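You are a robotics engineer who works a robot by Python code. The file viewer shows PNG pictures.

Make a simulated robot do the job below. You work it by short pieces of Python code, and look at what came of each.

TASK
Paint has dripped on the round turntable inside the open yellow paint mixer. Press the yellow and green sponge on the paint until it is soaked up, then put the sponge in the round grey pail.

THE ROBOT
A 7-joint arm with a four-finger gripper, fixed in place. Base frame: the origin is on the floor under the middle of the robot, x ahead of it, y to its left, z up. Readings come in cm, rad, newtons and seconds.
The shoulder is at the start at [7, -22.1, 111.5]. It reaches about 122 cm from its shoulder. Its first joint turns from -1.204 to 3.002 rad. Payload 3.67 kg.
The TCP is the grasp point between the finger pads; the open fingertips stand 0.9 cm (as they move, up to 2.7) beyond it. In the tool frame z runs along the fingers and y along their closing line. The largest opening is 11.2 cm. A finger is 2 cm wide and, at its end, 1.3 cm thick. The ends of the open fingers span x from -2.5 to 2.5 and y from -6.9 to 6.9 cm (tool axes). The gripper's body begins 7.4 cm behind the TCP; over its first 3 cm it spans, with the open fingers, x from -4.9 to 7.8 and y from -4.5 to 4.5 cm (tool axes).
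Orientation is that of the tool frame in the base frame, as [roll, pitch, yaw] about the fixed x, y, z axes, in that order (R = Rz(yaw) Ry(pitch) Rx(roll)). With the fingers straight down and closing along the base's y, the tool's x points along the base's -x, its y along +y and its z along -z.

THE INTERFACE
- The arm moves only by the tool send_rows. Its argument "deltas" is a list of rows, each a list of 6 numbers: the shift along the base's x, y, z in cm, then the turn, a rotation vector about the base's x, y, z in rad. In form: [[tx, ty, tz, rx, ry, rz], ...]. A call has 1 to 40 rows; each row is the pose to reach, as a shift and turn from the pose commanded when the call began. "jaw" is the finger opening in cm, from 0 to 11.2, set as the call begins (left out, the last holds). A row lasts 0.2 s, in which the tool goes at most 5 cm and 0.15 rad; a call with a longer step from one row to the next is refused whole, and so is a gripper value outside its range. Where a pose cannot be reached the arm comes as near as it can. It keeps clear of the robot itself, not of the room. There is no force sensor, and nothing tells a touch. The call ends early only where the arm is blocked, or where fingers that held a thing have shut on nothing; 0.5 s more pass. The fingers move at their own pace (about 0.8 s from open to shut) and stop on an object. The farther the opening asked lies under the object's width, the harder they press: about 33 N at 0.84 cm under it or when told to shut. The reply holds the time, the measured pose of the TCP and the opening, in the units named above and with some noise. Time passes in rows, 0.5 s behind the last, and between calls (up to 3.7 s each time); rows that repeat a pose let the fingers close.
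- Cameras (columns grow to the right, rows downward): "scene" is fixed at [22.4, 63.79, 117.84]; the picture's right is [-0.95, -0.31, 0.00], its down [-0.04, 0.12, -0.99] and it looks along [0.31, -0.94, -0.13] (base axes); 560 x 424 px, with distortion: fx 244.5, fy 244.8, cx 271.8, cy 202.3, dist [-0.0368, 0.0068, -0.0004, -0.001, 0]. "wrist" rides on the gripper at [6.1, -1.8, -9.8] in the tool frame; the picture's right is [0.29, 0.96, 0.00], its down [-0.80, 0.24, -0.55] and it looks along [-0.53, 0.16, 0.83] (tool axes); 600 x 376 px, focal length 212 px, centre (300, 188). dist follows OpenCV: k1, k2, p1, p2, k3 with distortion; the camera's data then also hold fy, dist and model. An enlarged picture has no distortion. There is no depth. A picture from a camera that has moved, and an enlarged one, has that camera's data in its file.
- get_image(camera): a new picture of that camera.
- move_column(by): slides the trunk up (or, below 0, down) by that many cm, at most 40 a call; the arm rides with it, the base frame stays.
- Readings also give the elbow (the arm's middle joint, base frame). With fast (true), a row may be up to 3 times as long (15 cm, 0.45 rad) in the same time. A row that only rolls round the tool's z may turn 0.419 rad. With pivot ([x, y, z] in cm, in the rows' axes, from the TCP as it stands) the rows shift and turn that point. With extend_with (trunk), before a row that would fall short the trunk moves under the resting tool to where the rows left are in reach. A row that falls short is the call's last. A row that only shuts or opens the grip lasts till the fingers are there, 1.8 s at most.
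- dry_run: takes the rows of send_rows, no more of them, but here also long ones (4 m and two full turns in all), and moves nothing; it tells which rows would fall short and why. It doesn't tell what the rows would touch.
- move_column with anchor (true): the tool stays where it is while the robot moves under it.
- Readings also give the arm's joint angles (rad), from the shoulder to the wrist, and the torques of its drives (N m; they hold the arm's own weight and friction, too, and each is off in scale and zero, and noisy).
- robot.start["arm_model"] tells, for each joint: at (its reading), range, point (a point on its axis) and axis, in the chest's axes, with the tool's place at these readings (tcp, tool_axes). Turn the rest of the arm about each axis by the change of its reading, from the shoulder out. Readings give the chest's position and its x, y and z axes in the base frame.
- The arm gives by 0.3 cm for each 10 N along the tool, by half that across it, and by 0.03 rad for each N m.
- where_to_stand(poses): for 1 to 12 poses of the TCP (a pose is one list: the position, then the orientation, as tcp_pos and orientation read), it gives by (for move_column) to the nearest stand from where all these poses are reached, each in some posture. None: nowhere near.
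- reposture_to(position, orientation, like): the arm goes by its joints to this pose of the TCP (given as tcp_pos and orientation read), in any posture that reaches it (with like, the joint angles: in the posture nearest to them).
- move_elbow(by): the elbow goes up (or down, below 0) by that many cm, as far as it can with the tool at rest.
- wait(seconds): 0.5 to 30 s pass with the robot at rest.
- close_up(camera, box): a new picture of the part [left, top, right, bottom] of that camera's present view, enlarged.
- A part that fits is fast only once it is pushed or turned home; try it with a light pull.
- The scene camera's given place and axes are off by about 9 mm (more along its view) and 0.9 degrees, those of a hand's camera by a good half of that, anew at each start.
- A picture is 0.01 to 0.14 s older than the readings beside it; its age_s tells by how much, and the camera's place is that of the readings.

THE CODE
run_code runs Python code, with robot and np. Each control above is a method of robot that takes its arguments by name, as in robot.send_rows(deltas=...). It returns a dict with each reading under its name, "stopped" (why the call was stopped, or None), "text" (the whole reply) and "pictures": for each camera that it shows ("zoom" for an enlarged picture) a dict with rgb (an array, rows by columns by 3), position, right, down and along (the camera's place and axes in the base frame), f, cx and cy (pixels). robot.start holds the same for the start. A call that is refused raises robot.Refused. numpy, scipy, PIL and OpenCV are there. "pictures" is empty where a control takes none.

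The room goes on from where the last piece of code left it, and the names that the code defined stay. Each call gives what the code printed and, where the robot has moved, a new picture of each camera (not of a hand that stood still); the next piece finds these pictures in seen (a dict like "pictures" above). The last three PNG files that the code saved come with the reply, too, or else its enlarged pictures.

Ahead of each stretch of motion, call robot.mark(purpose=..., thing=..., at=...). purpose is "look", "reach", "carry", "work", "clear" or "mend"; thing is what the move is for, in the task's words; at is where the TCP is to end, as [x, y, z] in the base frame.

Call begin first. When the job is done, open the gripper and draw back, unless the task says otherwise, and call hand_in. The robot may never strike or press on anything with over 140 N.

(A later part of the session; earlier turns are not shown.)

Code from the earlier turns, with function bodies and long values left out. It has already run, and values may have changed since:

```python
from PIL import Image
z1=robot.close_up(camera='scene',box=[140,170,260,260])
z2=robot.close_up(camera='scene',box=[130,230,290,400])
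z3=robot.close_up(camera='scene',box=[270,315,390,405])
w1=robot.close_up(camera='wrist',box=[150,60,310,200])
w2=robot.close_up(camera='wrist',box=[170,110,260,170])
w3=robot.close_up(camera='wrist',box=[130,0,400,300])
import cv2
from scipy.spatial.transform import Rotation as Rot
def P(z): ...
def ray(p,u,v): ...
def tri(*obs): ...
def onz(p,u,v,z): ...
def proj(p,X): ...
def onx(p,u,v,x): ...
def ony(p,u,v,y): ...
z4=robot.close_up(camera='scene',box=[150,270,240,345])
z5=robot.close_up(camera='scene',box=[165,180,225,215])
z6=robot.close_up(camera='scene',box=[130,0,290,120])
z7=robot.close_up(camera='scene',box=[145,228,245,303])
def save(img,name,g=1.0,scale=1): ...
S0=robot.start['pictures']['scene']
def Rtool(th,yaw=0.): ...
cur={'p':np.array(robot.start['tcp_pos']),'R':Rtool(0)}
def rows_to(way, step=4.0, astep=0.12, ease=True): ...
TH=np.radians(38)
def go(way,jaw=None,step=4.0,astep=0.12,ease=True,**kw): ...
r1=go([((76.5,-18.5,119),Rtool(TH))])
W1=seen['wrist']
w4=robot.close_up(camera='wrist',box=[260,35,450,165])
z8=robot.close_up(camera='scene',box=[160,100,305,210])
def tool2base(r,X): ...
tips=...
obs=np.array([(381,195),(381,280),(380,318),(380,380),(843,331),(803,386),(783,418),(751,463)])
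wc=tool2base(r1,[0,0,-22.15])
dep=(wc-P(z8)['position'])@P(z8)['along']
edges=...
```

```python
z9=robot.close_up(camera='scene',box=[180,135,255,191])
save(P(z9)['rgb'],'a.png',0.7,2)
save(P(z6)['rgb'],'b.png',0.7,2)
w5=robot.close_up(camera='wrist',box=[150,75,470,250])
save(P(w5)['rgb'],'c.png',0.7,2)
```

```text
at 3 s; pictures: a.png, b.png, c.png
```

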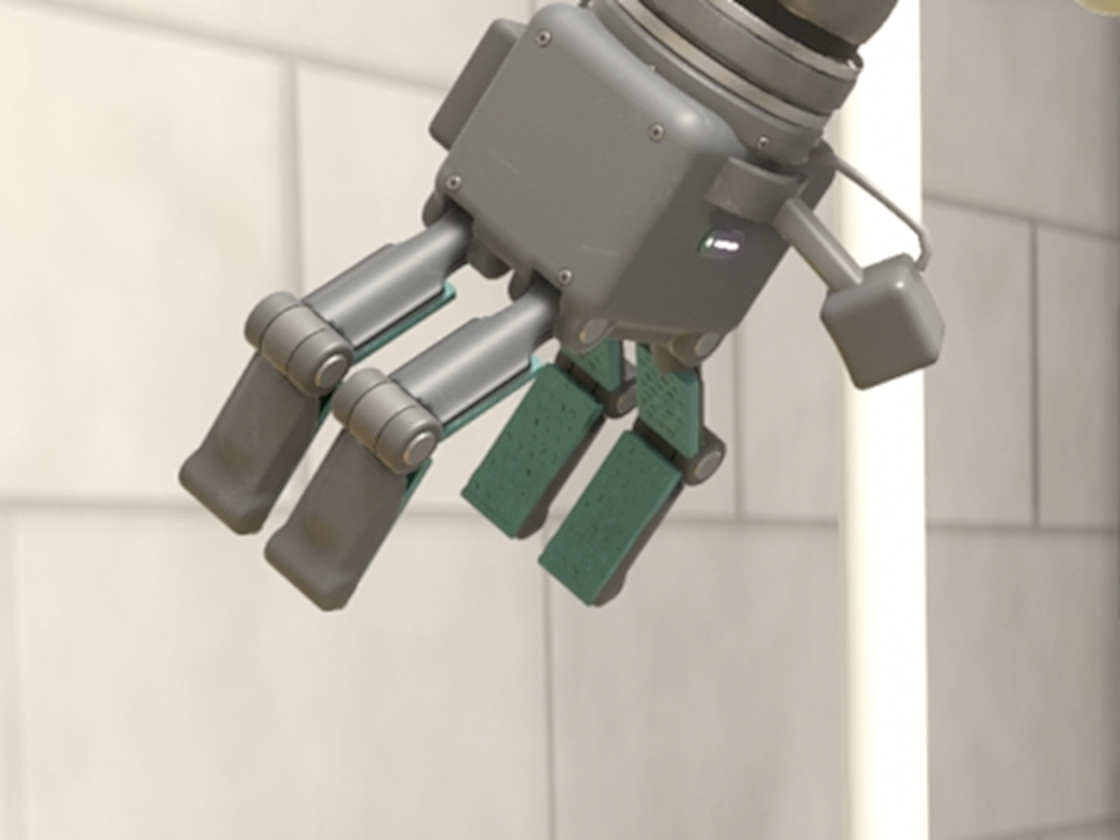

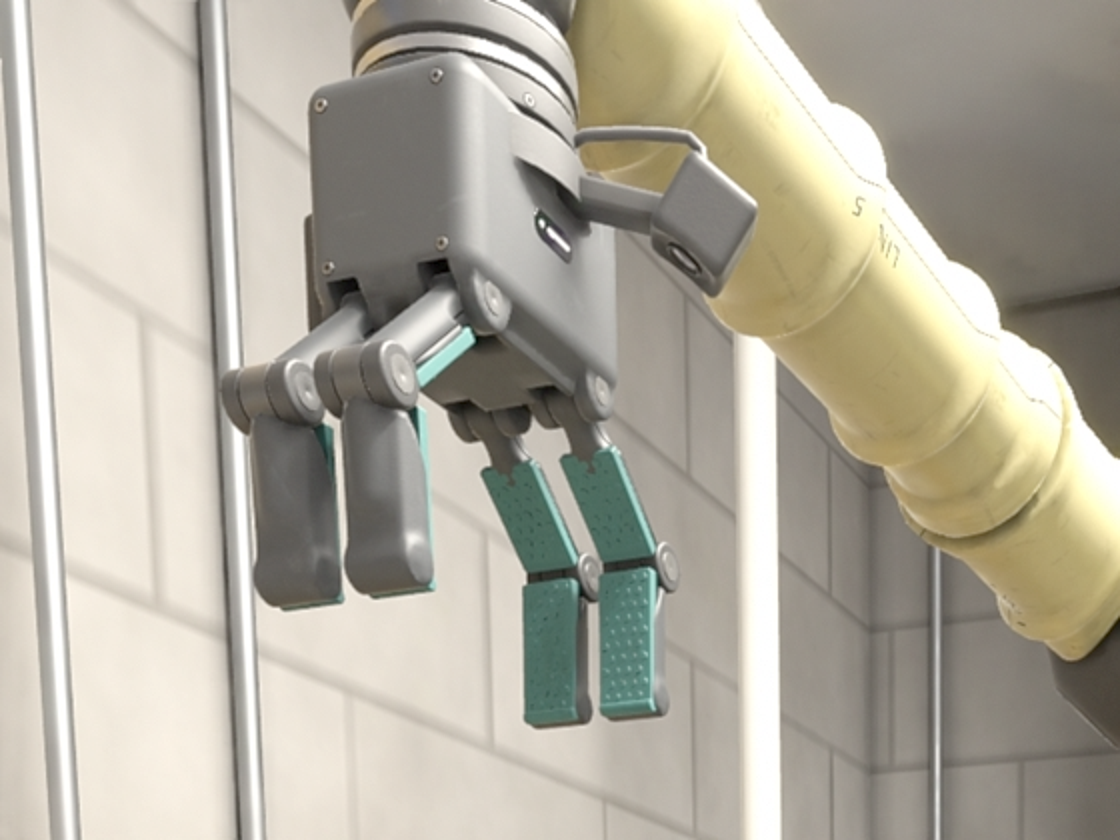

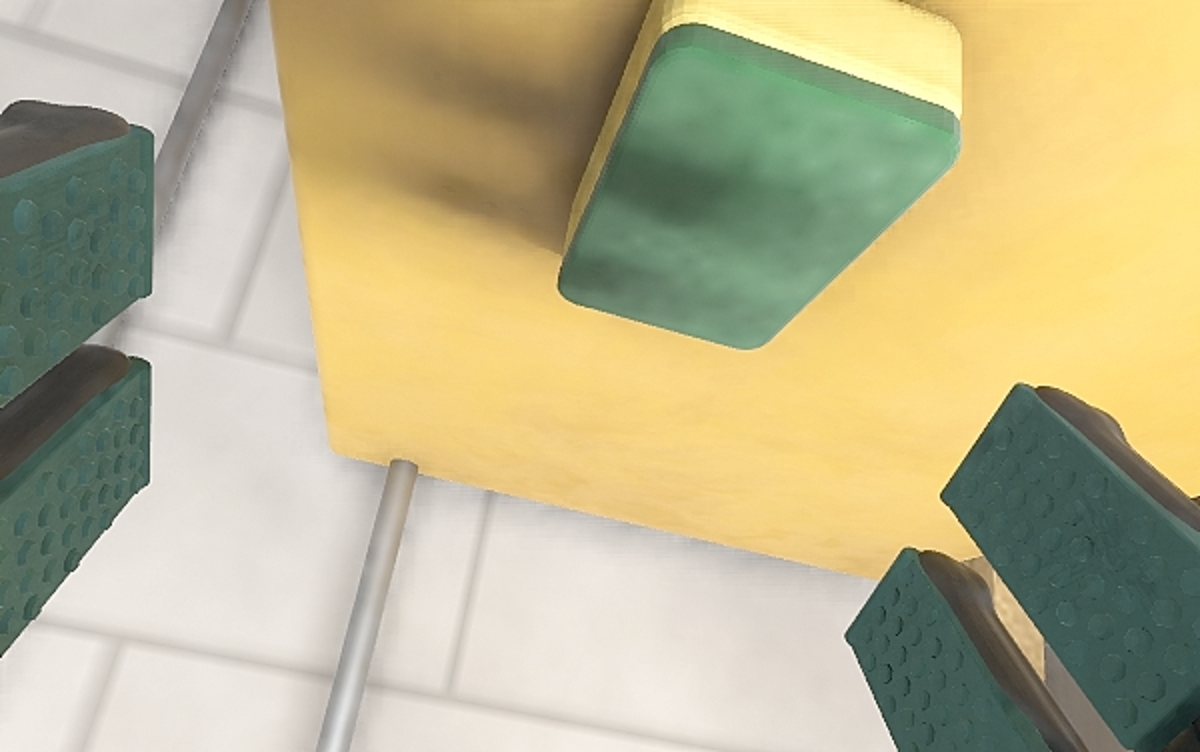

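```python
from scipy.optimize import least_squares
r0=robot.start
def corr(p,kind,r,x):
    p=dict(P(p))
    if kind=='s':
        dR=Rot.from_rotvec(x[3:6]);dp=x[0:3]
    else:
        Rt=Rot.from_euler('xyz',r['orientation'])
        dR=Rot.from_rotvec(Rt.apply(x[9:12]));dp=Rt.apply(x[6:9])
    p['position']=p['position']+dp
    for k in ('right','down','along'):p[k]=dR.apply(p[k])
    return p
h=lambda u,v:((u-0.5)/2,(v-0.5)/2)
tipobs=[(z9,'s',r1,[h(588,603),h(539,561),h(511,537),h(461,494)]),(z6,'s',r0,[h(651,709),h(600,713),h(574,717),h(525,721)]),
 (w5,'w',r1,[h(*a) for a in [(153,132),(152,293),(150,362),(149,484),(1019,383),(941,497),(906,548),(845,637)]])]
handf=[((543,37),(320,105)),((656,131),(436,75)),((453,183),(328,268)),((565,275),(442,243)),((421,447),(401,373)),((332,371),(305,391)),((708,462),(670,566)),((706,346),(600,394)),((594,331),(491,299)),((763,143),(529,99))]
world={'B':[(z1,'s',r0,123,272),(w2,'w',r0,410,333)],'e':[(z1,'s',r0,204,250),(w2,'w',r0,181,272)],
'label':[(z2,'s',r0,258,330),(w1,'w',r0,297,103)],'screw':[(z2,'s',r0,93,224),(w1,'w',r0,471,222)],
'screw2':[(S0,'s',r0,119,155),(w3,'w',r0,329,303)],'corner':[(z1,'s',r0,65,208),(w1,'w',r0,345,320)],
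'sp':[(z8,'s',r1,283/2,714/2),(w4,'w',r1,884/2,385/2)]}
def res(x):
    R=[x[0:3]/0.9,x[3:6]/0.013,x[6:9]/0.5,x[9:12]/0.008,[(x[12]-0.9)/0.25,(x[13]-5.6)/0.15,(x[14]-2.5)/0.05,(x[15]-.5)/0.05]]
    T=np.array([[sx,sy*x[13],x[12]] for sy in(-1,1) for sx in (x[14],x[15],-x[15],-x[14])])
    for p,k,r,o in tipobs:
        R.append(((proj(corr(p,k,r,x),tool2base(r,T[:len(o)]))-np.array(o))/1.5).ravel())
    R.append((proj(corr(z8,'s',r1,x),tool2base(r1,[0,0,-22.15]))-np.array(h(615,158)))/2)
    i=16
    for a,b in handf:
        X=x[i:i+3];i+=3
        R.append((proj(corr(z9,'s',r1,x),tool2base(r1,X))-h(*a))/1.5);R.append((proj(corr(z6,'s',r0,x),tool2base(r0,X))-h(*b))/1.5)
    for n,ob in world.items():
        X=x[i:i+3];i+=3
        for p,k,r,u,v in ob:R.append((proj(corr(p,k,r,x),X)-[u,v])/2)
    return np.concatenate(R)
x0=np.r_[np.zeros(12),.9,5.6,2.5,.5,np.tile([0,0,-8.],len(handf)),np.concatenate([tri(*[(p,u,v) for p,k,r,u,v in ob])[0] for ob in world.values()])]
sol=least_squares(res,x0);X=sol.x
cov=np.linalg.inv(sol.jac.T@sol.jac);sd=np.sqrt(np.diag(cov))
np.set_printoptions(precision=3)
print(sol.cost,X[:16],sd[:16]);print(X[16:].reshape(-1,3));print(sd[-3:])
np.set_printoptions(precision=2)
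cw4=corr(w4,'w',r1,X);cz8=corr(z8,'s',r1,X);cW1=corr(W1,'w',r1,X);cz5=corr(z5,'s',r1,X)
print(tri((cz8,349/2,707/2),(cw4,455/2,235/2)),tri((cz8,283/2,714/2),(cw4,884/2,385/2)),tri((cz8,133/2,712/2),(cw4,580/2,694/2)),tri((cz8,283/2,779/2),(cw4,892/2,200/2)))
for z in (109,109.5,110):
    print(z,{k:[onz(cw4,u/2,v/2,z)[:2] for u,v in e] for k,e in edges.items()})
for z in (105.5,106,106.5):
    print(z,'bottom near',[onz(cw4,u/2,v/2,z) for u,v in [(540,65),(865,181)]],'mixer edge',[onz(cW1,u/2,v/2,z) for u,v in [(850,5),(1195,140),(430,20),(475,360)]])
```

```text
7.681247256427143 [ 0.234 -0.435 -0.13  -0.005  0.     0.008 -0.457  0.105  1.024 -0.007 -0.001  0.004  0.867  5.663  2.505  0.509] [0.334 0.402 0.397 0.004 0.005 0.003 0.086 0.088 0.187 0.006 0.005 0.003 0.143 0.075 0.031 0.02 ]
[[ -1.885   4.178 -12.941]
 [  1.921   4.16  -12.961]
 [ -1.852   4.202  -8.714]
 [  1.908   4.127  -8.767]
 [  2.657   7.012  -4.063]
 [ -0.335   7.069  -4.037]
 [  2.559  -6.929  -4.085]
 [  2.634  -2.721  -7.745]
 [  2.673   2.942  -7.796]
 [  2.986   1.364 -13.774]
 [ 73.032   8.829 101.876]
 [ 73.049   1.094 101.659]
 [ 75.385  -7.088  44.532]
 [ 72.781  22.199  81.29 ]
 [ 72.667  22.103 121.386]
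 [ 73.162  12.88  106.508]
 [ 77.678 -12.086 110.015]]
[0.176 0.112 0.185]
(array([ 77.83, -17.86, 109.89]), [0.11, 0.11]) (array([ 77.7 , -12.08, 110.04]), [0.04, 0.04]) (array([ 86.51, -11.95, 110.  ]), [0.09, 0.09]) (array([ 77.72, -11.96, 106.87]), [0.07, 0.07])
109 {'near': [array([ 78.3 , -16.56]), array([ 78.27, -12.46])], 'right(+y)': [array([ 79.44, -11.12]), array([ 86.96, -10.95])], 'far': [array([ 88.65, -17.04]), array([ 88.64, -11.92])], 'left(-y)': [array([ 79.74, -17.98]), array([ 86.47, -18.  ])]}
109.5 {'near': [array([ 77.87, -16.71]), array([ 77.83, -12.76])], 'right(+y)': [array([ 78.96, -11.48]), array([ 86.19, -11.31])], 'far': [array([ 87.82, -17.18]), array([ 87.82, -12.24])], 'left(-y)': [array([ 79.25, -18.08]), array([ 85.72, -18.1 ])]}
110 {'near': [array([ 77.43, -16.86]), array([ 77.4 , -13.06])], 'right(+y)': [array([ 78.48, -11.83]), array([ 85.43, -11.67])], 'far': [array([ 87.  , -17.31]), array([ 86.99, -12.57])], 'left(-y)': [array([ 78.76, -18.17]), array([ 84.98, -18.19])]}
105.5 bottom near [array([ 78.52, -16.9 , 105.5 ]), array([ 78.49, -11.8 , 105.5 ])] mixer edge [array([ 74.13, -13.35, 105.5 ]), array([ 73.79,   1.01, 105.5 ]), array([ 79.31, -27.19, 105.5 ]), array([119.63, -27.4 , 105.5 ])]
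106 bottom near [array([ 78.17, -17.01, 106.  ]), array([ 78.14, -12.06, 106.  ])] mixer edge [array([ 73.9 , -13.57, 106.  ]), array([ 73.58,   0.37, 106.  ]), array([ 78.94, -26.99, 106.  ]), array([118.06, -27.19, 106.  ])]
106.5 bottom near [array([ 77.82, -17.12, 106.5 ]), array([ 77.79, -12.32, 106.5 ])] mixer edge [array([ 73.68, -13.78, 106.5 ]), array([ 73.37,  -0.27, 106.5 ]), array([ 78.56, -26.8 , 106.5 ]), array([116.48, -26.99, 106.5 ])]
at 3 s; pictures: none, as the robot has not moved
```

```python
print(W1['position'],P(w4)['position'],P(w5)['position'],tool2base(r1,[6.1,-1.8,-9.8]))
robot.mark(purpose='reach',thing='yellow and green sponge',at=[82.25,-14.9,111.1])
r2=go([((79.6,-15.3,114.8),Rtool(TH,0.01)),((82.25,-14.85,111.1),Rtool(TH,0.01))],jaw=9.5,step=2.5)
```

```text
[ 65.7  -20.63 122.83] [ 65.7  -20.63 122.83] [ 65.7  -20.63 122.83] [ 65.65 -20.54 122.78]
None
time: 5.0
tcp_pos: [82.26, -14.99, 111.19]
orientation: [-3.138, 0.662, -3.13]
gripper_width: 9.47
joint angles: [2.107, 0.752, 1.232, 1.895, 1.333, 1.201, -1.946]
joint torques: [37.01, -9.74, 19.53, -9.3, -0.28, -0.5, 0.69]
elbow: [42.46, -55.17, 130.6]
joints allow a turn about the tool's z of: [5.061, -1.047]
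trunk travel left (down, up): [-56.3, 27.7]
chest position: [0.05, -0.15, 111.55]
chest axes: [[1.0, 0.0, -0.0001], [0.0, 1.0, 0.0003], [0.0001, -0.0003, 1.0]]
at 5 s; pictures: scene, wrist
```

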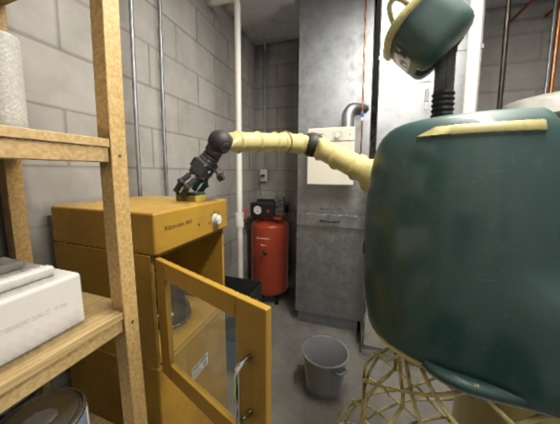

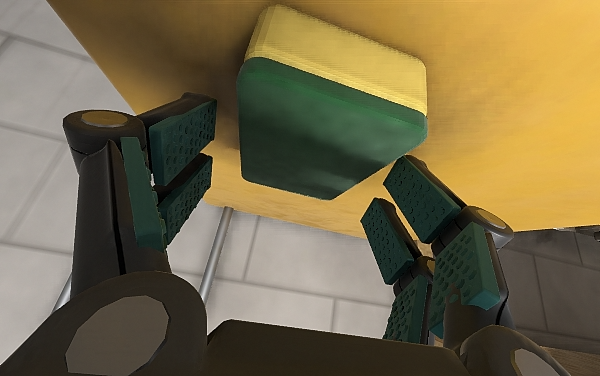

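```python
W2=seen['wrist'];cW2=corr(W2,'w',r2,X)
z10=robot.close_up(camera='scene',box=[160,160,230,212])
def overlay(p,polys,name,scale=2,g=0.8):
    a=(255*(p['rgb']/255.)**g).astype(np.uint8)
    a=cv2.resize(a,None,fx=scale,fy=scale,interpolation=cv2.INTER_CUBIC)
    for Q,col in polys:
        cv2.polylines(a,[np.round(proj(p,np.array(Q))*scale+(scale-1)/2).astype(np.int32)],True,col,1)
    Image.fromarray(a).save(name)
def rect(x0,x1,y0,y1,z):return [(x0,y0,z),(x1,y0,z),(x1,y1,z),(x0,y1,z)]
pol=[(rect(77.4,87.1,-18.3,-11.7,110),(255,0,0)),(rect(77.4,87.1,-18.3,-11.7,106.8),(0,0,255))]
overlay(cW2,pol,'a.png');overlay(corr(z10,'s',r2,X),pol,'b.png')
```

```text
at 5 s; pictures: a.png, b.png
```

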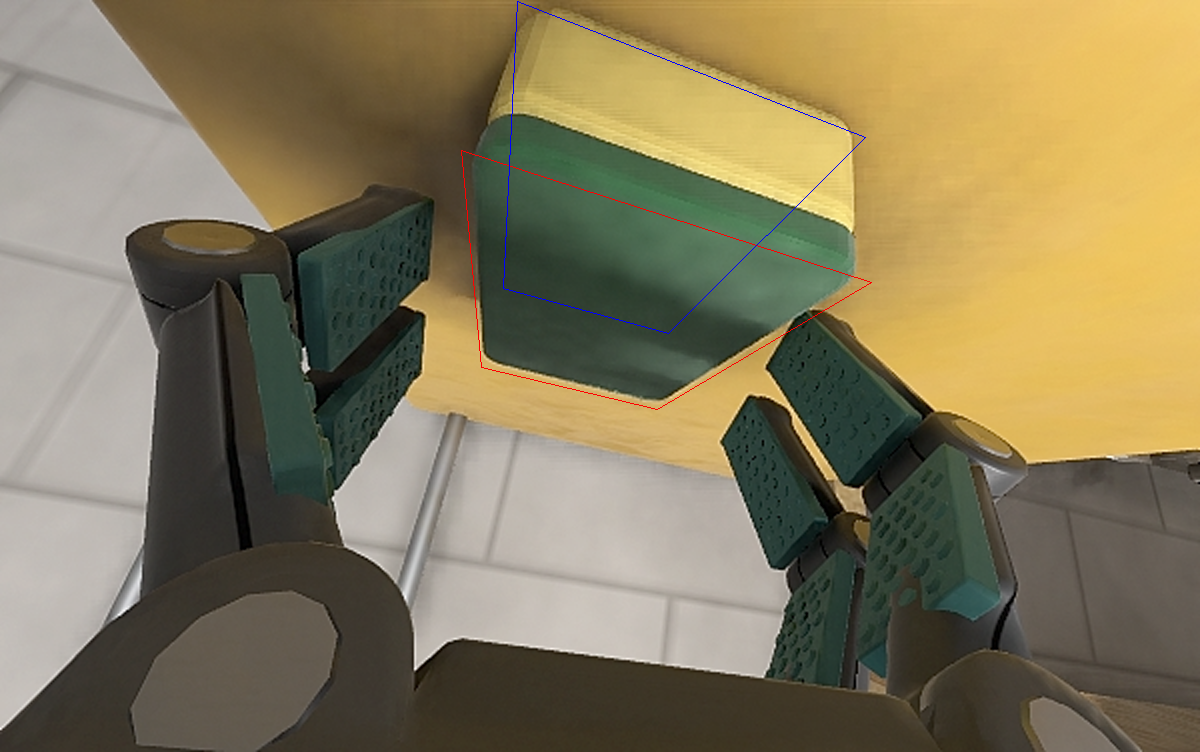

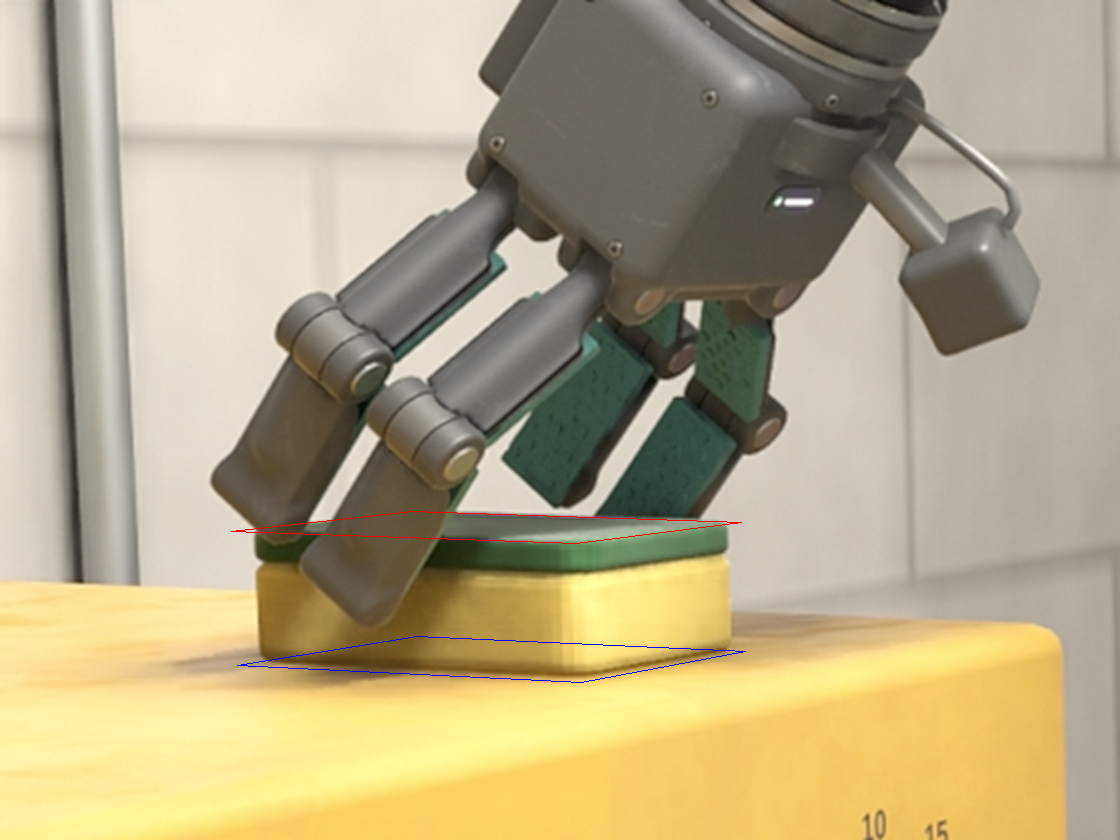

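```python
robot.mark(purpose='reach',thing='yellow and green sponge',at=[82.25,-14.9,110.9])
r3=robot.send_rows(deltas=[[0,-0.05,-0.2,0,0,0]]*3,jaw=5.7);cur['p']=cur['p']+[0,-0.05,-0.2]
print(r3['stopped'],r3['text'])
z11=robot.close_up(camera='scene',box=[160,160,230,212])
overlay(corr(z11,'s',r3,X),pol,'b.png')
```

```text
None time: 5.7
tcp_pos: [82.25, -14.95, 110.99]
orientation: [-3.139, 0.662, -3.13]
gripper_width: 5.8
joint angles: [2.105, 0.752, 1.23, 1.895, 1.332, 1.197, -1.944]
joint torques: [34.89, -8.21, 19.08, -8.57, -0.28, -0.27, 0.55]
elbow: [42.16, -55.09, 130.88]
joints allow a turn about the tool's z of: [5.061, -1.047]
trunk travel left (down, up): [-56.3, 27.7]
chest position: [0.05, -0.15, 111.56]
chest axes: [[1.0, 0.0, -0.0001], [0.0, 1.0, 0.0003], [0.0001, -0.0003, 1.0]]
at 6 s; pictures: scene, wrist, b.png
```

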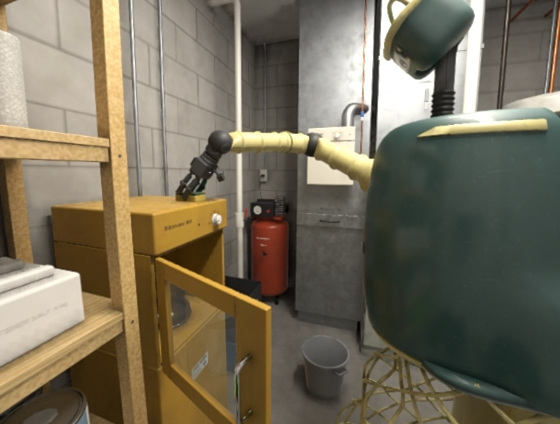

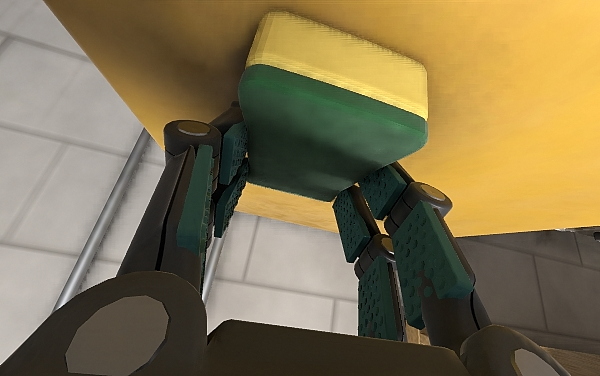

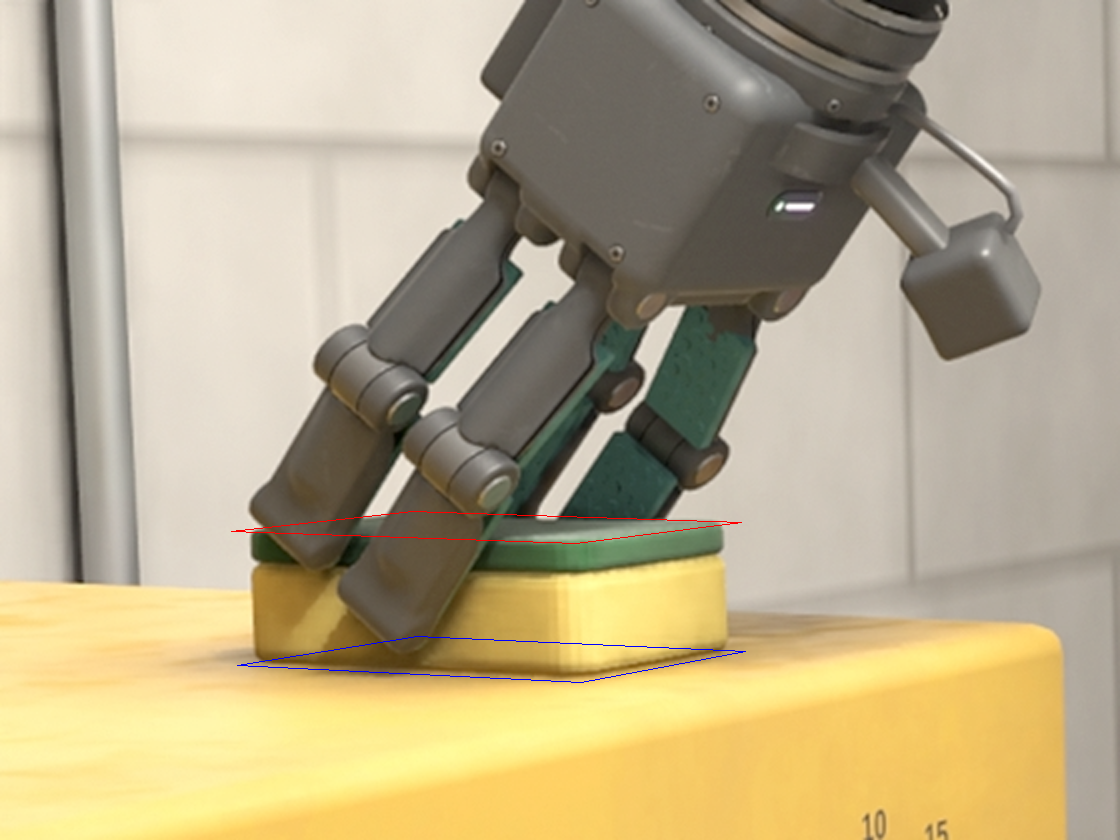

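```python
g=robot.get_image(camera='wrist');print(g['text'])
W3=g['pictures']['wrist'];cW3=corr(W3,'w',r3,X)
w6=robot.close_up(camera='wrist',box=[150,80,470,280])
save(P(w6)['rgb'],'a.png',0.55,2)
def base2tool(r,Q): return Rot.from_euler('xyz',r['orientation']).inv().apply(np.array(Q)-r['tcp_pos'])
def ontoolx(p,r,u,v,x):
    c,d=ray(p,u,v);c2=base2tool(r,c);d2=Rot.from_euler('xyz',r['orientation']).inv().apply(d)
    return c2+d2*(x-c2[0])/d2[0]
print(ontoolx(cW1,r1,36,117,2.6),ontoolx(cW1,r1,529,239,2.6))
print(ontoolx(cW2,r2,104,119,2.6),ontoolx(cW2,r2,486,218,2.6))
print(ontoolx(cW3,r3,193,128,2.6),ontoolx(cW3,r3,432,192,2.6))
```

```text
taken
[ 2.6  -7.07 -3.9 ] [ 2.6   7.12 -3.87]
[ 2.6  -6.37 -2.63] [ 2.6   6.56 -2.69]
[ 2.6  -4.42 -1.95] [ 2.6   4.47 -1.93]
at 6 s; pictures: a.png
```

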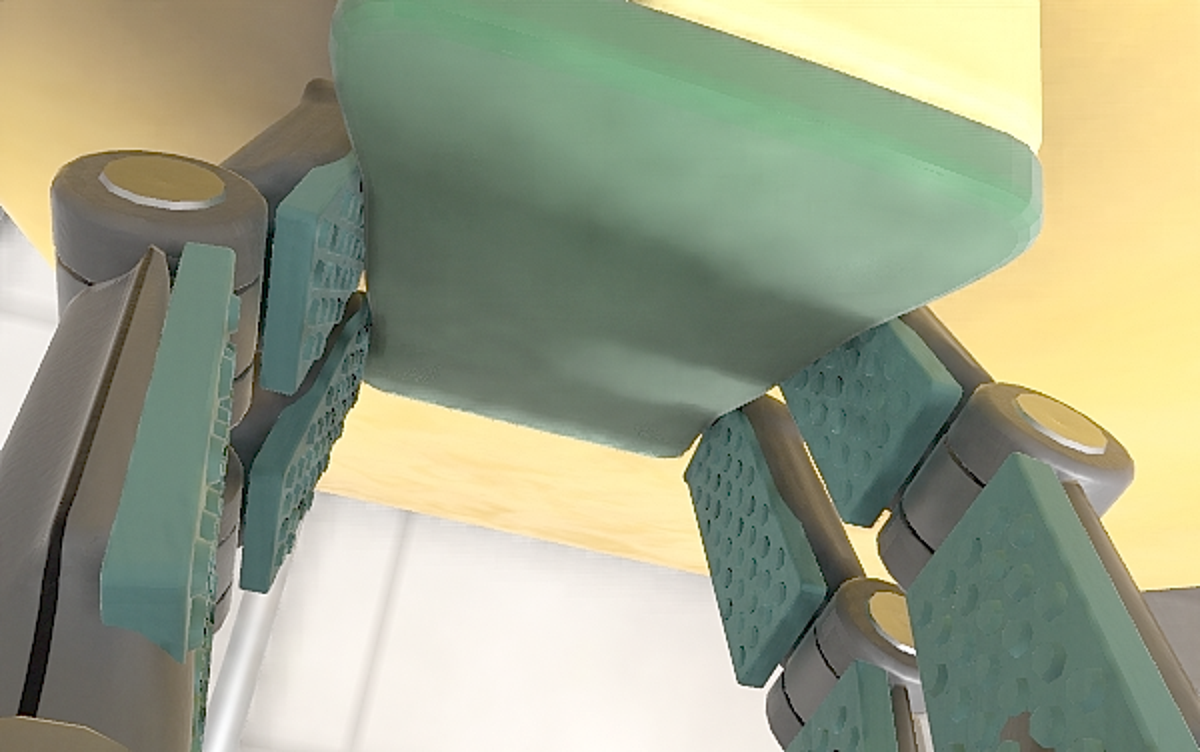

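```python
cz3=corr(z3,'s',r0,X);cz4=corr(z4,'s',r0,X);cw2=corr(w2,'w',r0,X);cz2=corr(z2,'s',r0,X);cw1=corr(w1,'w',r0,X);cz1=corr(z1,'s',r0,X);cz7=corr(z7,'s',r0,X)
print('cabinets',onz(cz3,418,183,0),onz(cz3,395,78,0),onz(cz3,132,25,0))
print('paint',tri((cz4,150,243),(cw2,278,195)))
print('roof',onx(cz7,108/2,345/2,75.3),onx(cz7,860/2,25/2,75.3),'knob',onx(cz1,366,232,70.7))
robot.mark(purpose='carry',thing='yellow and green sponge',at=[63,-7.5,74])
Rg=cur['R']
r4=go([((82.0,-14.9,112.2),Rg),((80.3,-14.3,113.8),Rg),((76,-12.6,114.3),Rg),((63,-7.5,114),Rg)],jaw=5.1,step=3.2)
```

```text
cabinets [ 12.93 -91.64   0.  ] [  15.85 -115.4     0.  ] [  60.79 -115.52    0.  ]
paint (array([88.28, -7.59, 63.09]), [0.12, 0.12])
roof [75.3  11.54 93.5 ] [ 75.3  -25.64  93.4 ] knob [ 70.7  -15.52 100.  ]
None
time: 7.8
tcp_pos: [63.1, -7.65, 114.06]
orientation: [-3.138, 0.664, -3.132]
gripper_width: 5.18
joint angles: [2.251, 0.733, 1.307, 2.265, 1.414, 1.367, -1.6]
joint torques: [29.99, -10.43, 16.06, -13.06, -0.58, -0.14, 0.57]
elbow: [39.55, -54.21, 136.68]
joints allow a turn about the tool's z of: [4.712, -1.396]
trunk travel left (down, up): [-56.3, 27.7]
chest position: [0.06, -0.16, 111.53]
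chest axes: [[1.0, -0.0001, -0.0002], [0.0001, 1.0, 0.0005], [0.0002, -0.0005, 1.0]]
at 8 s; pictures: scene, wrist
```

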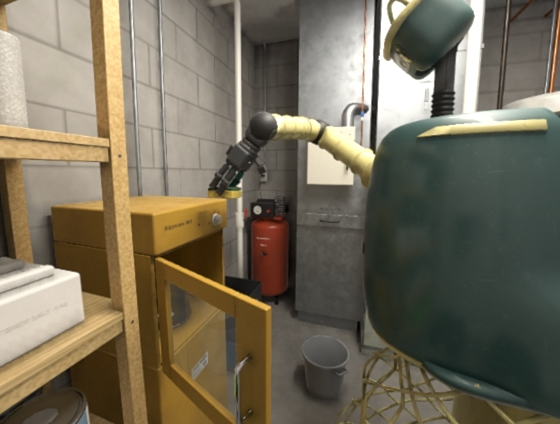

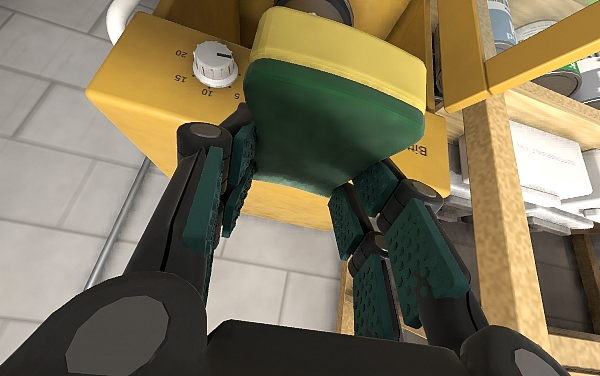

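```python
W4=seen['wrist'];S4=seen['scene']
w7=robot.close_up(camera='wrist',box=[255,0,375,75])
z12=robot.close_up(camera='scene',box=[195,155,265,207])
robot.mark(purpose='carry',thing='yellow and green sponge',at=[63,-7.5,69.5])
r5=robot.move_column(by=-40);print(r5['stopped'],r5['text'])
if r5['stopped'] is None and abs(r5['tcp_pos'][2]-74)<1:
    cur['p']=cur['p']+[0,0,-40]
    r6=go([((63,-7.5,69.5),Rg)],step=3)
```

```text
None time: 13.0
tcp_pos: [63.18, -7.49, 74.04]
orientation: [-3.137, 0.663, -3.134]
gripper_width: 5.18
joint angles: [2.25, 0.733, 1.307, 2.265, 1.415, 1.367, -1.604]
joint torques: [29.14, -9.48, 16.08, -11.35, -0.66, -0.02, 0.62]
elbow: [39.49, -54.05, 96.57]
trunk travel left (down, up): [-16.3, 67.7]
chest position: [0.09, -0.1, 71.59]
chest axes: [[1.0, 0.0, 0.0], [0.0, 1.0, 0.0003], [0.0, -0.0003, 1.0]]
None
time: 13.8
tcp_pos: [63.21, -7.62, 69.44]
orientation: [-3.139, 0.664, -3.13]
gripper_width: 5.18
joint angles: [2.206, 0.73, 1.255, 2.304, 1.326, 1.337, -1.543]
joint torques: [30.29, -8.0, 16.32, -9.35, -0.64, -0.03, 0.42]
elbow: [40.48, -54.44, 95.07]
joints allow a turn about the tool's z of: [4.712, -1.396]
trunk travel left (down, up): [-16.3, 67.7]
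chest position: [0.09, -0.1, 71.59]
chest axes: [[1.0, -0.0001, 0.0], [0.0001, 1.0, 0.0003], [0.0, -0.0003, 1.0]]
at 14 s; pictures: scene, wrist, 032_zoom.png, 033_zoom.png
```

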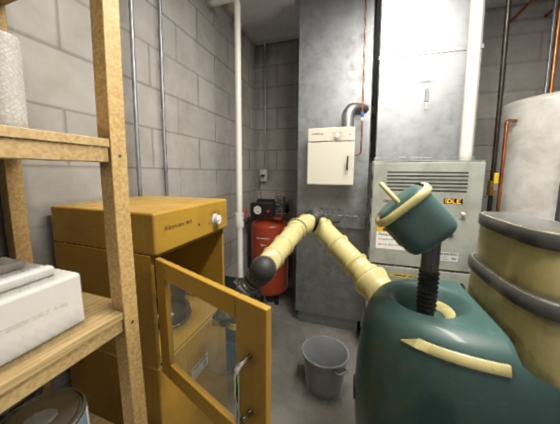

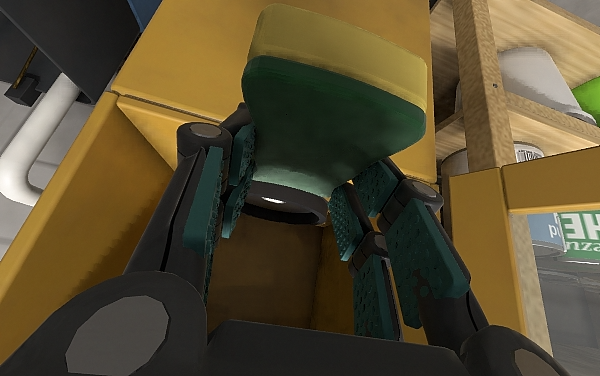

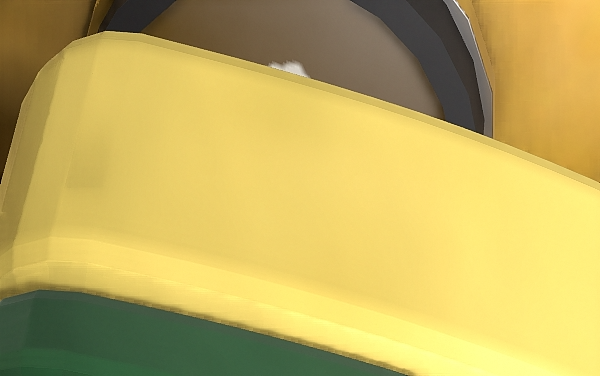

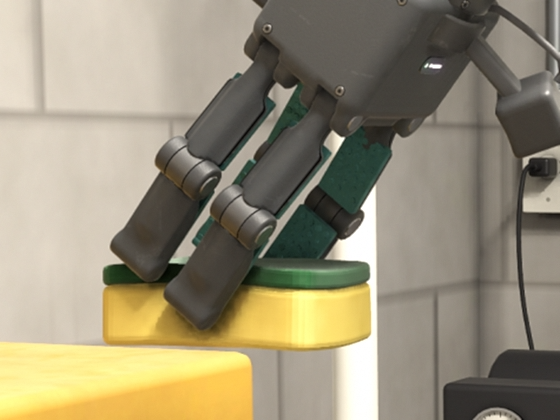

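```python
W6=seen['wrist'];S6=seen['scene']
w8=robot.close_up(camera='wrist',box=[235,170,335,233])
w9=robot.close_up(camera='wrist',box=[150,160,420,345])
save(P(w8)['rgb'],'a.png',0.55,2);save(P(w9)['rgb'],'b.png',0.55,2);save(P(z4)['rgb'],'c.png',0.8,2)
```

```text
at 14 s; pictures: a.png, b.png, c.png
```

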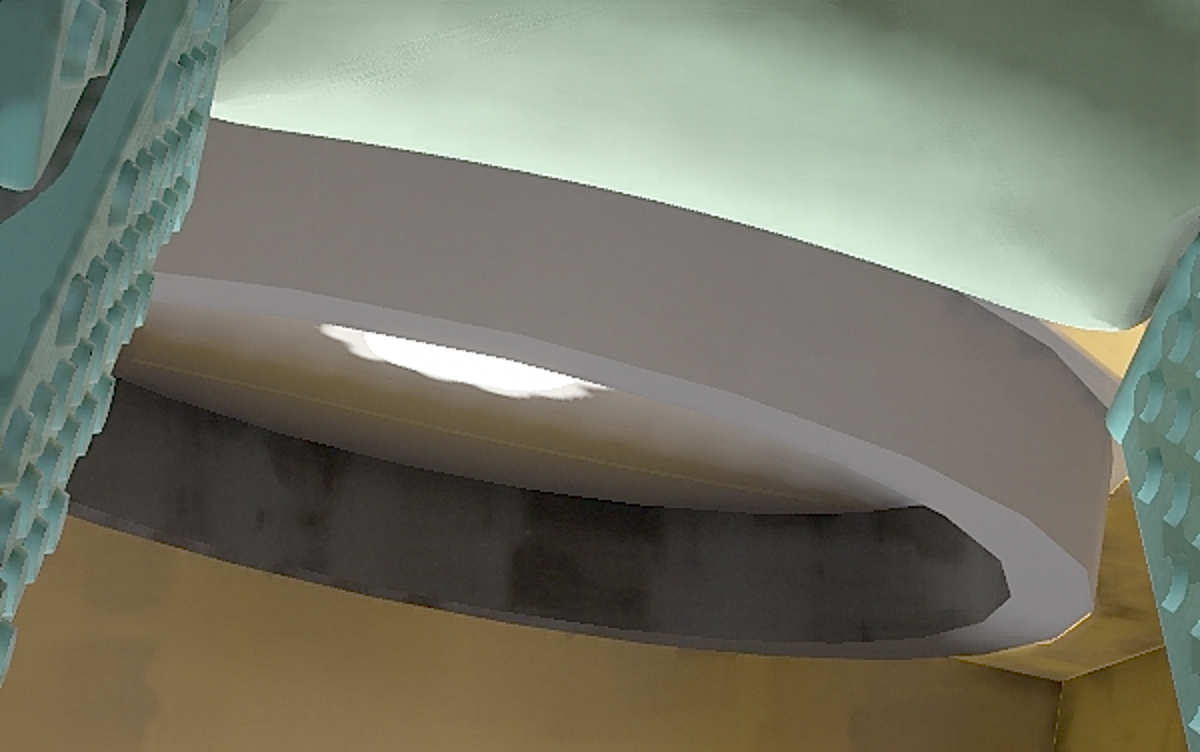

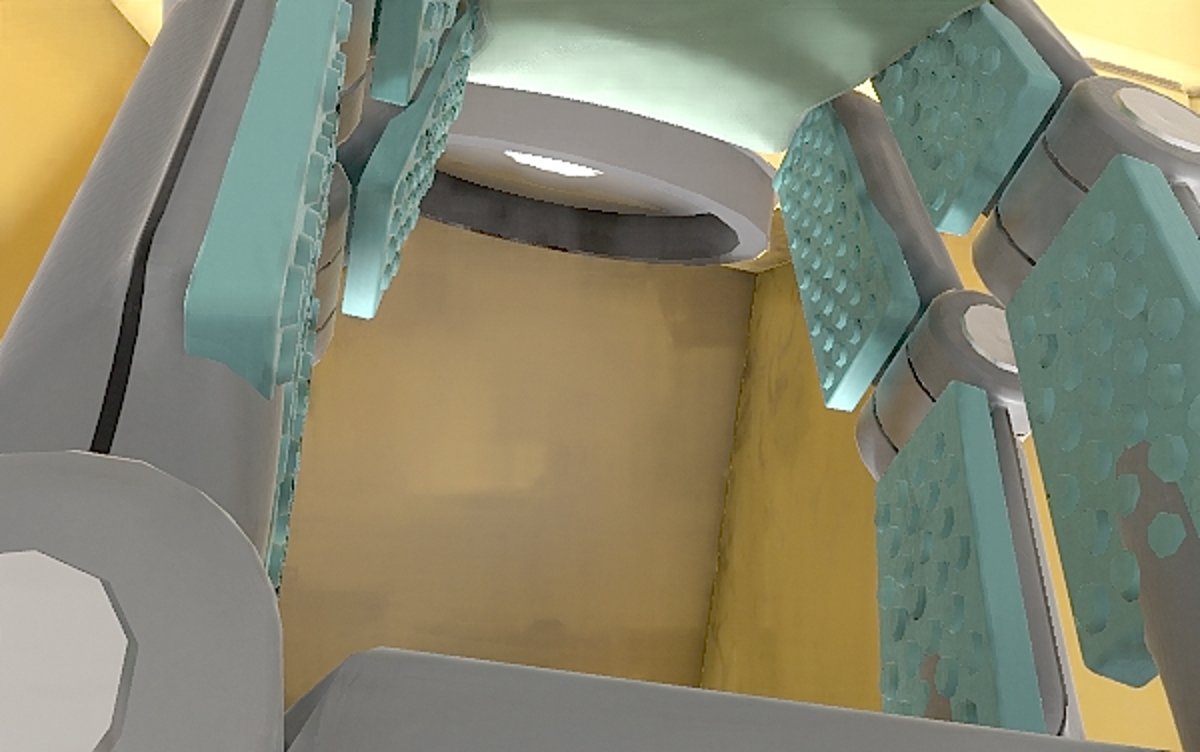

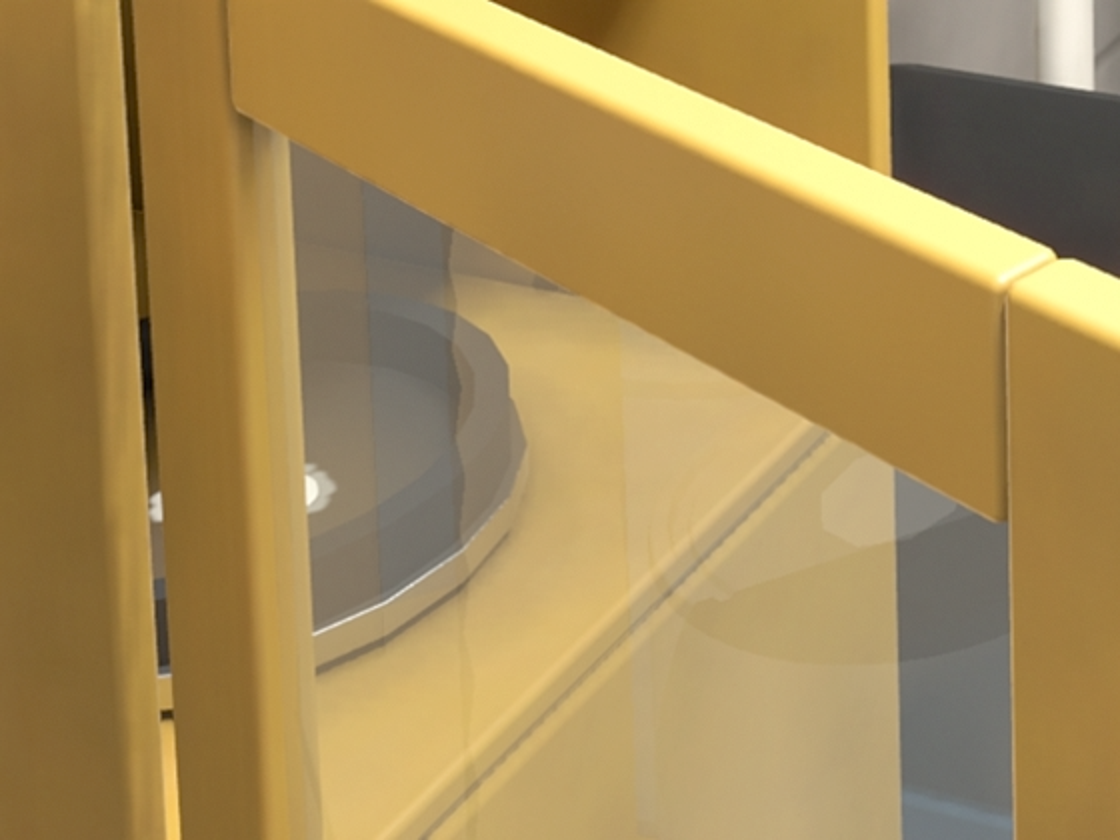

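```python
cw8=corr(w8,'w',r6,X);cw7=corr(w7,'w',r4,X)
H=lambda L:[h(*a) for a in L]
cobs=[(cw8,'ot',H([(160,272),(290,287),(440,316),(600,357),(760,408),(915,465),(1030,520),(1086,570),(1091,612),(1052,641),(972,656),(850,659),(700,648),(550,629),(400,603),(250,568),(100,526)])),
(cw8,'it',H([(150,301),(320,322),(480,353),(615,389),(780,442),(920,504),(998,556),(1011,595),(985,622),(925,638),(800,642),(650,633),(500,610),(300,568),(100,513)])),
(cw8,'ib',H([(125,379),(250,422),(400,462),(550,491),(700,509),(830,514),(900,508)])),
(cw2,'d',[(152,110),(200,82),(245,72),(290,78),(335,96),(378,122),(413,156),(437,192),(450,228)]),
(cw2,'it',[(165,140),(200,120),(240,112),(280,117),(318,133),(355,158),(385,187),(405,218)]),
(cw7,'it',[(352,2),(390,28),(422,62),(440,98),(145,28),(175,2)]),(cw7,'d',[(469,20),(492,88),(494,130)]),
(cz4,'d',H([(315,634),(384,603),(462,552),(510,496),(526,446),(513,402)])),(cz4,'ot',H([(420,299),(480,325),(508,365)])),(cz4,'ib',H([(320,365),(375,367),(420,380),(450,402)]))]
ang=np.linspace(0,2*np.pi,3000)
def circ(q,k,a=ang):
    r,z={'ot':(q[5],q[3]),'it':(q[4],q[3]),'ib':(q[4],q[2]),'d':(q[6],q[2])}[k]
    return np.c_[q[0]+r*np.cos(a),q[1]+r*np.sin(a),np.full(len(a),z)]
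def cres(q):
    R=[]
    for p,k,o in cobs:
        C=circ(q,k);uv=proj(p,C);sc=np.linalg.norm(C.mean(0)-p['position'])/p['f']
        for a in o:
            d=uv-a;i=np.argmin((d**2).sum(1)[:-1]);t=uv[i+1]-uv[i];t/=np.linalg.norm(t)
            R.append((d[i,0]*t[1]-d[i,1]*t[0])*sc)
    return np.array(R)
s=least_squares(cres,[92,-7,62.5,65,9.5,10.5,11.3],diff_step=1e-4);Q=s.x;print(Q,np.std(s.fun),s.fun)
zt=Q[2]
pw2=np.array([onz(cw2,u,v,zt) for u,v in [(248,198),(255,185),(265,175),(282,172),(297,185),(309,197),(322,212),(325,221)]]);print(pw2)
pw8=np.array([onz(cw8,*h(u,v),zt) for u,v in [(320,328),(350,352),(420,373),(490,392),(520,397),(585,398),(612,388)]]);print(pw8)
pz4=np.array([onz(cz4,*h(u,v),zt) for u,v in [(315,465),(335,487),(322,507),(152,505),(158,520)]]);print(pz4)
print([onz(cw7,u,v,zt) for u,v in [(268,65),(295,62),(310,77)]])
```

```text
[91.09 -6.83 62.82 65.31  8.79  9.88 10.39] 0.11775092773523166 [ 0.08  0.12  0.09  0.03 -0.05 -0.06 -0.02 -0.08 -0.08  0.01  0.03  0.04  0.04  0.07  0.09  0.1   0.11  0.04  0.05  0.04 -0.01 -0.05 -0.1  -0.12
 -0.2  -0.06  0.    0.02  0.07  0.05  0.06  0.11  0.23  0.21  0.2   0.19  0.18  0.19  0.15 -0.03 -0.12  0.04 -0.05 -0.19 -0.11 -0.03  0.07  0.13
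 -0.19 -0.12  0.02  0.01 -0.11 -0.16 -0.05  0.04  0.06  0.09  0.16  0.03  0.19  0.27 -0.01 -0.02 -0.13  0.1   0.14  0.2   0.14  0.08 -0.03 -0.12
 -0.02  0.08 -0.23 -0.12 -0.15 -0.31]
[[89.26 -9.42 62.82]
 [88.26 -9.04 62.82]
 [87.41 -8.47 62.82]
 [86.91 -7.46 62.82]
 [87.51 -6.5  62.82]
 [88.11 -5.72 62.82]
 [88.9  -4.85 62.82]
 [89.47 -4.62 62.82]]
[[92.52 -9.16 62.82]
 [93.59 -8.61 62.82]
 [93.9  -7.43 62.82]
 [94.09 -6.24 62.82]
 [93.96 -5.75 62.82]
 [93.05 -4.8  62.82]
 [92.03 -4.53 62.82]]
[[88.94 -9.25 62.82]
 [87.29 -8.36 62.82]
 [86.87 -7.21 62.82]
 [92.63 -5.36 62.82]
 [91.75 -4.72 62.82]]
[array([87.34, -8.71, 62.82]), array([86.79, -7.55, 62.82]), array([87.15, -6.69, 62.82])]
at 14 s; pictures: none, as the robot has not moved
```

```python
Rd=lambda d:Rtool(np.radians(d),0.01)
way=[((73,-7.0,72),Rd(47)),((86.5,-6.9,72),Rd(48)),((89.2,-6.9,70.6),Rd(44)),((90.2,-6.9,68.2),Rd(38))]
print(robot.dry_run(deltas=rows_to(way))['text'])
robot.mark(purpose='carry',thing='yellow and green sponge',at=[90.2,-6.9,68.2])
r7=go(way,step=2.5,astep=0.06)
z13=robot.close_up(camera='scene',box=[150,270,240,345])
z14=robot.close_up(camera='scene',box=[145,215,265,305])
```

```text
every row is in reach
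None
time: 16.9
tcp_pos: [90.33, -6.88, 68.15]
orientation: [3.14, 0.662, -3.131]
gripper_width: 5.18
joint angles: [2.021, 0.546, 1.225, 1.665, 1.328, 1.134, -1.948]
joint torques: [43.92, -5.62, 20.24, -8.53, -0.55, -0.27, 0.51]
elbow: [49.25, -46.15, 90.69]
joints allow a turn about the tool's z of: [5.411, -1.047]
trunk travel left (down, up): [-16.3, 67.7]
chest position: [0.11, -0.1, 71.61]
chest axes: [[1.0, -0.0001, -0.0003], [0.0001, 1.0, 0.0003], [0.0003, -0.0003, 1.0]]
at 17 s; pictures: scene, wrist, 041_zoom.png, 042_zoom.png
```

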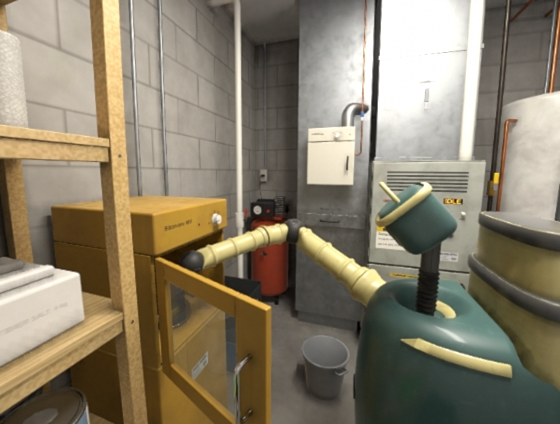

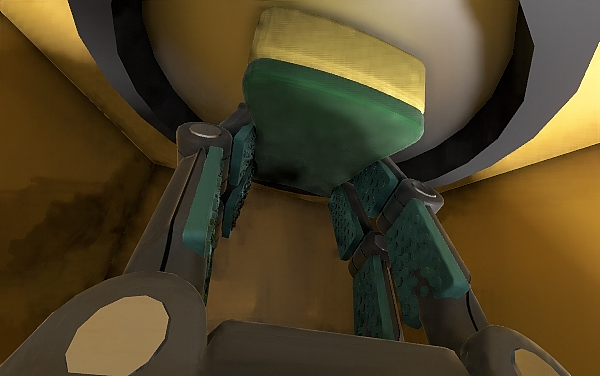

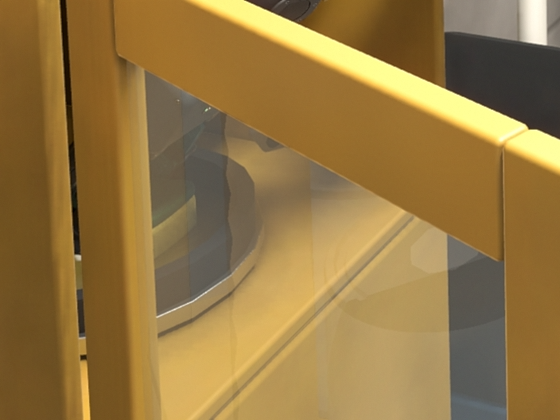

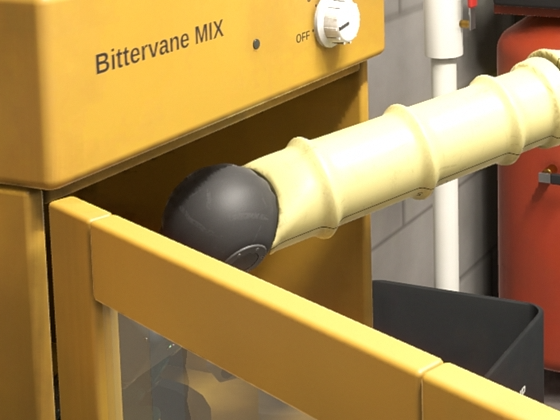

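```python
W7=seen['wrist'];cW7=corr(W7,'w',r7,X)
a60=np.linspace(0,2*np.pi,90)
def vis(p,C):
    return C[((C-p['position'])@p['along'])>3]
paint=np.r_[pw2,pw8[::-1]]
pol2=[(vis(cW7,circ(Q,k,a60)),c) for k,c in (('ot',(255,0,0)),('it',(0,255,0)),('ib',(0,128,255)))]+[(paint,(255,255,255))]
overlay(cW7,pol2,'a.png',g=0.6);save(W7['rgb'],'b.png',0.6,2);overlay(corr(z13,'s',r7,X),pol2,'c.png')
```

```text
at 17 s; pictures: a.png, b.png, c.png
```

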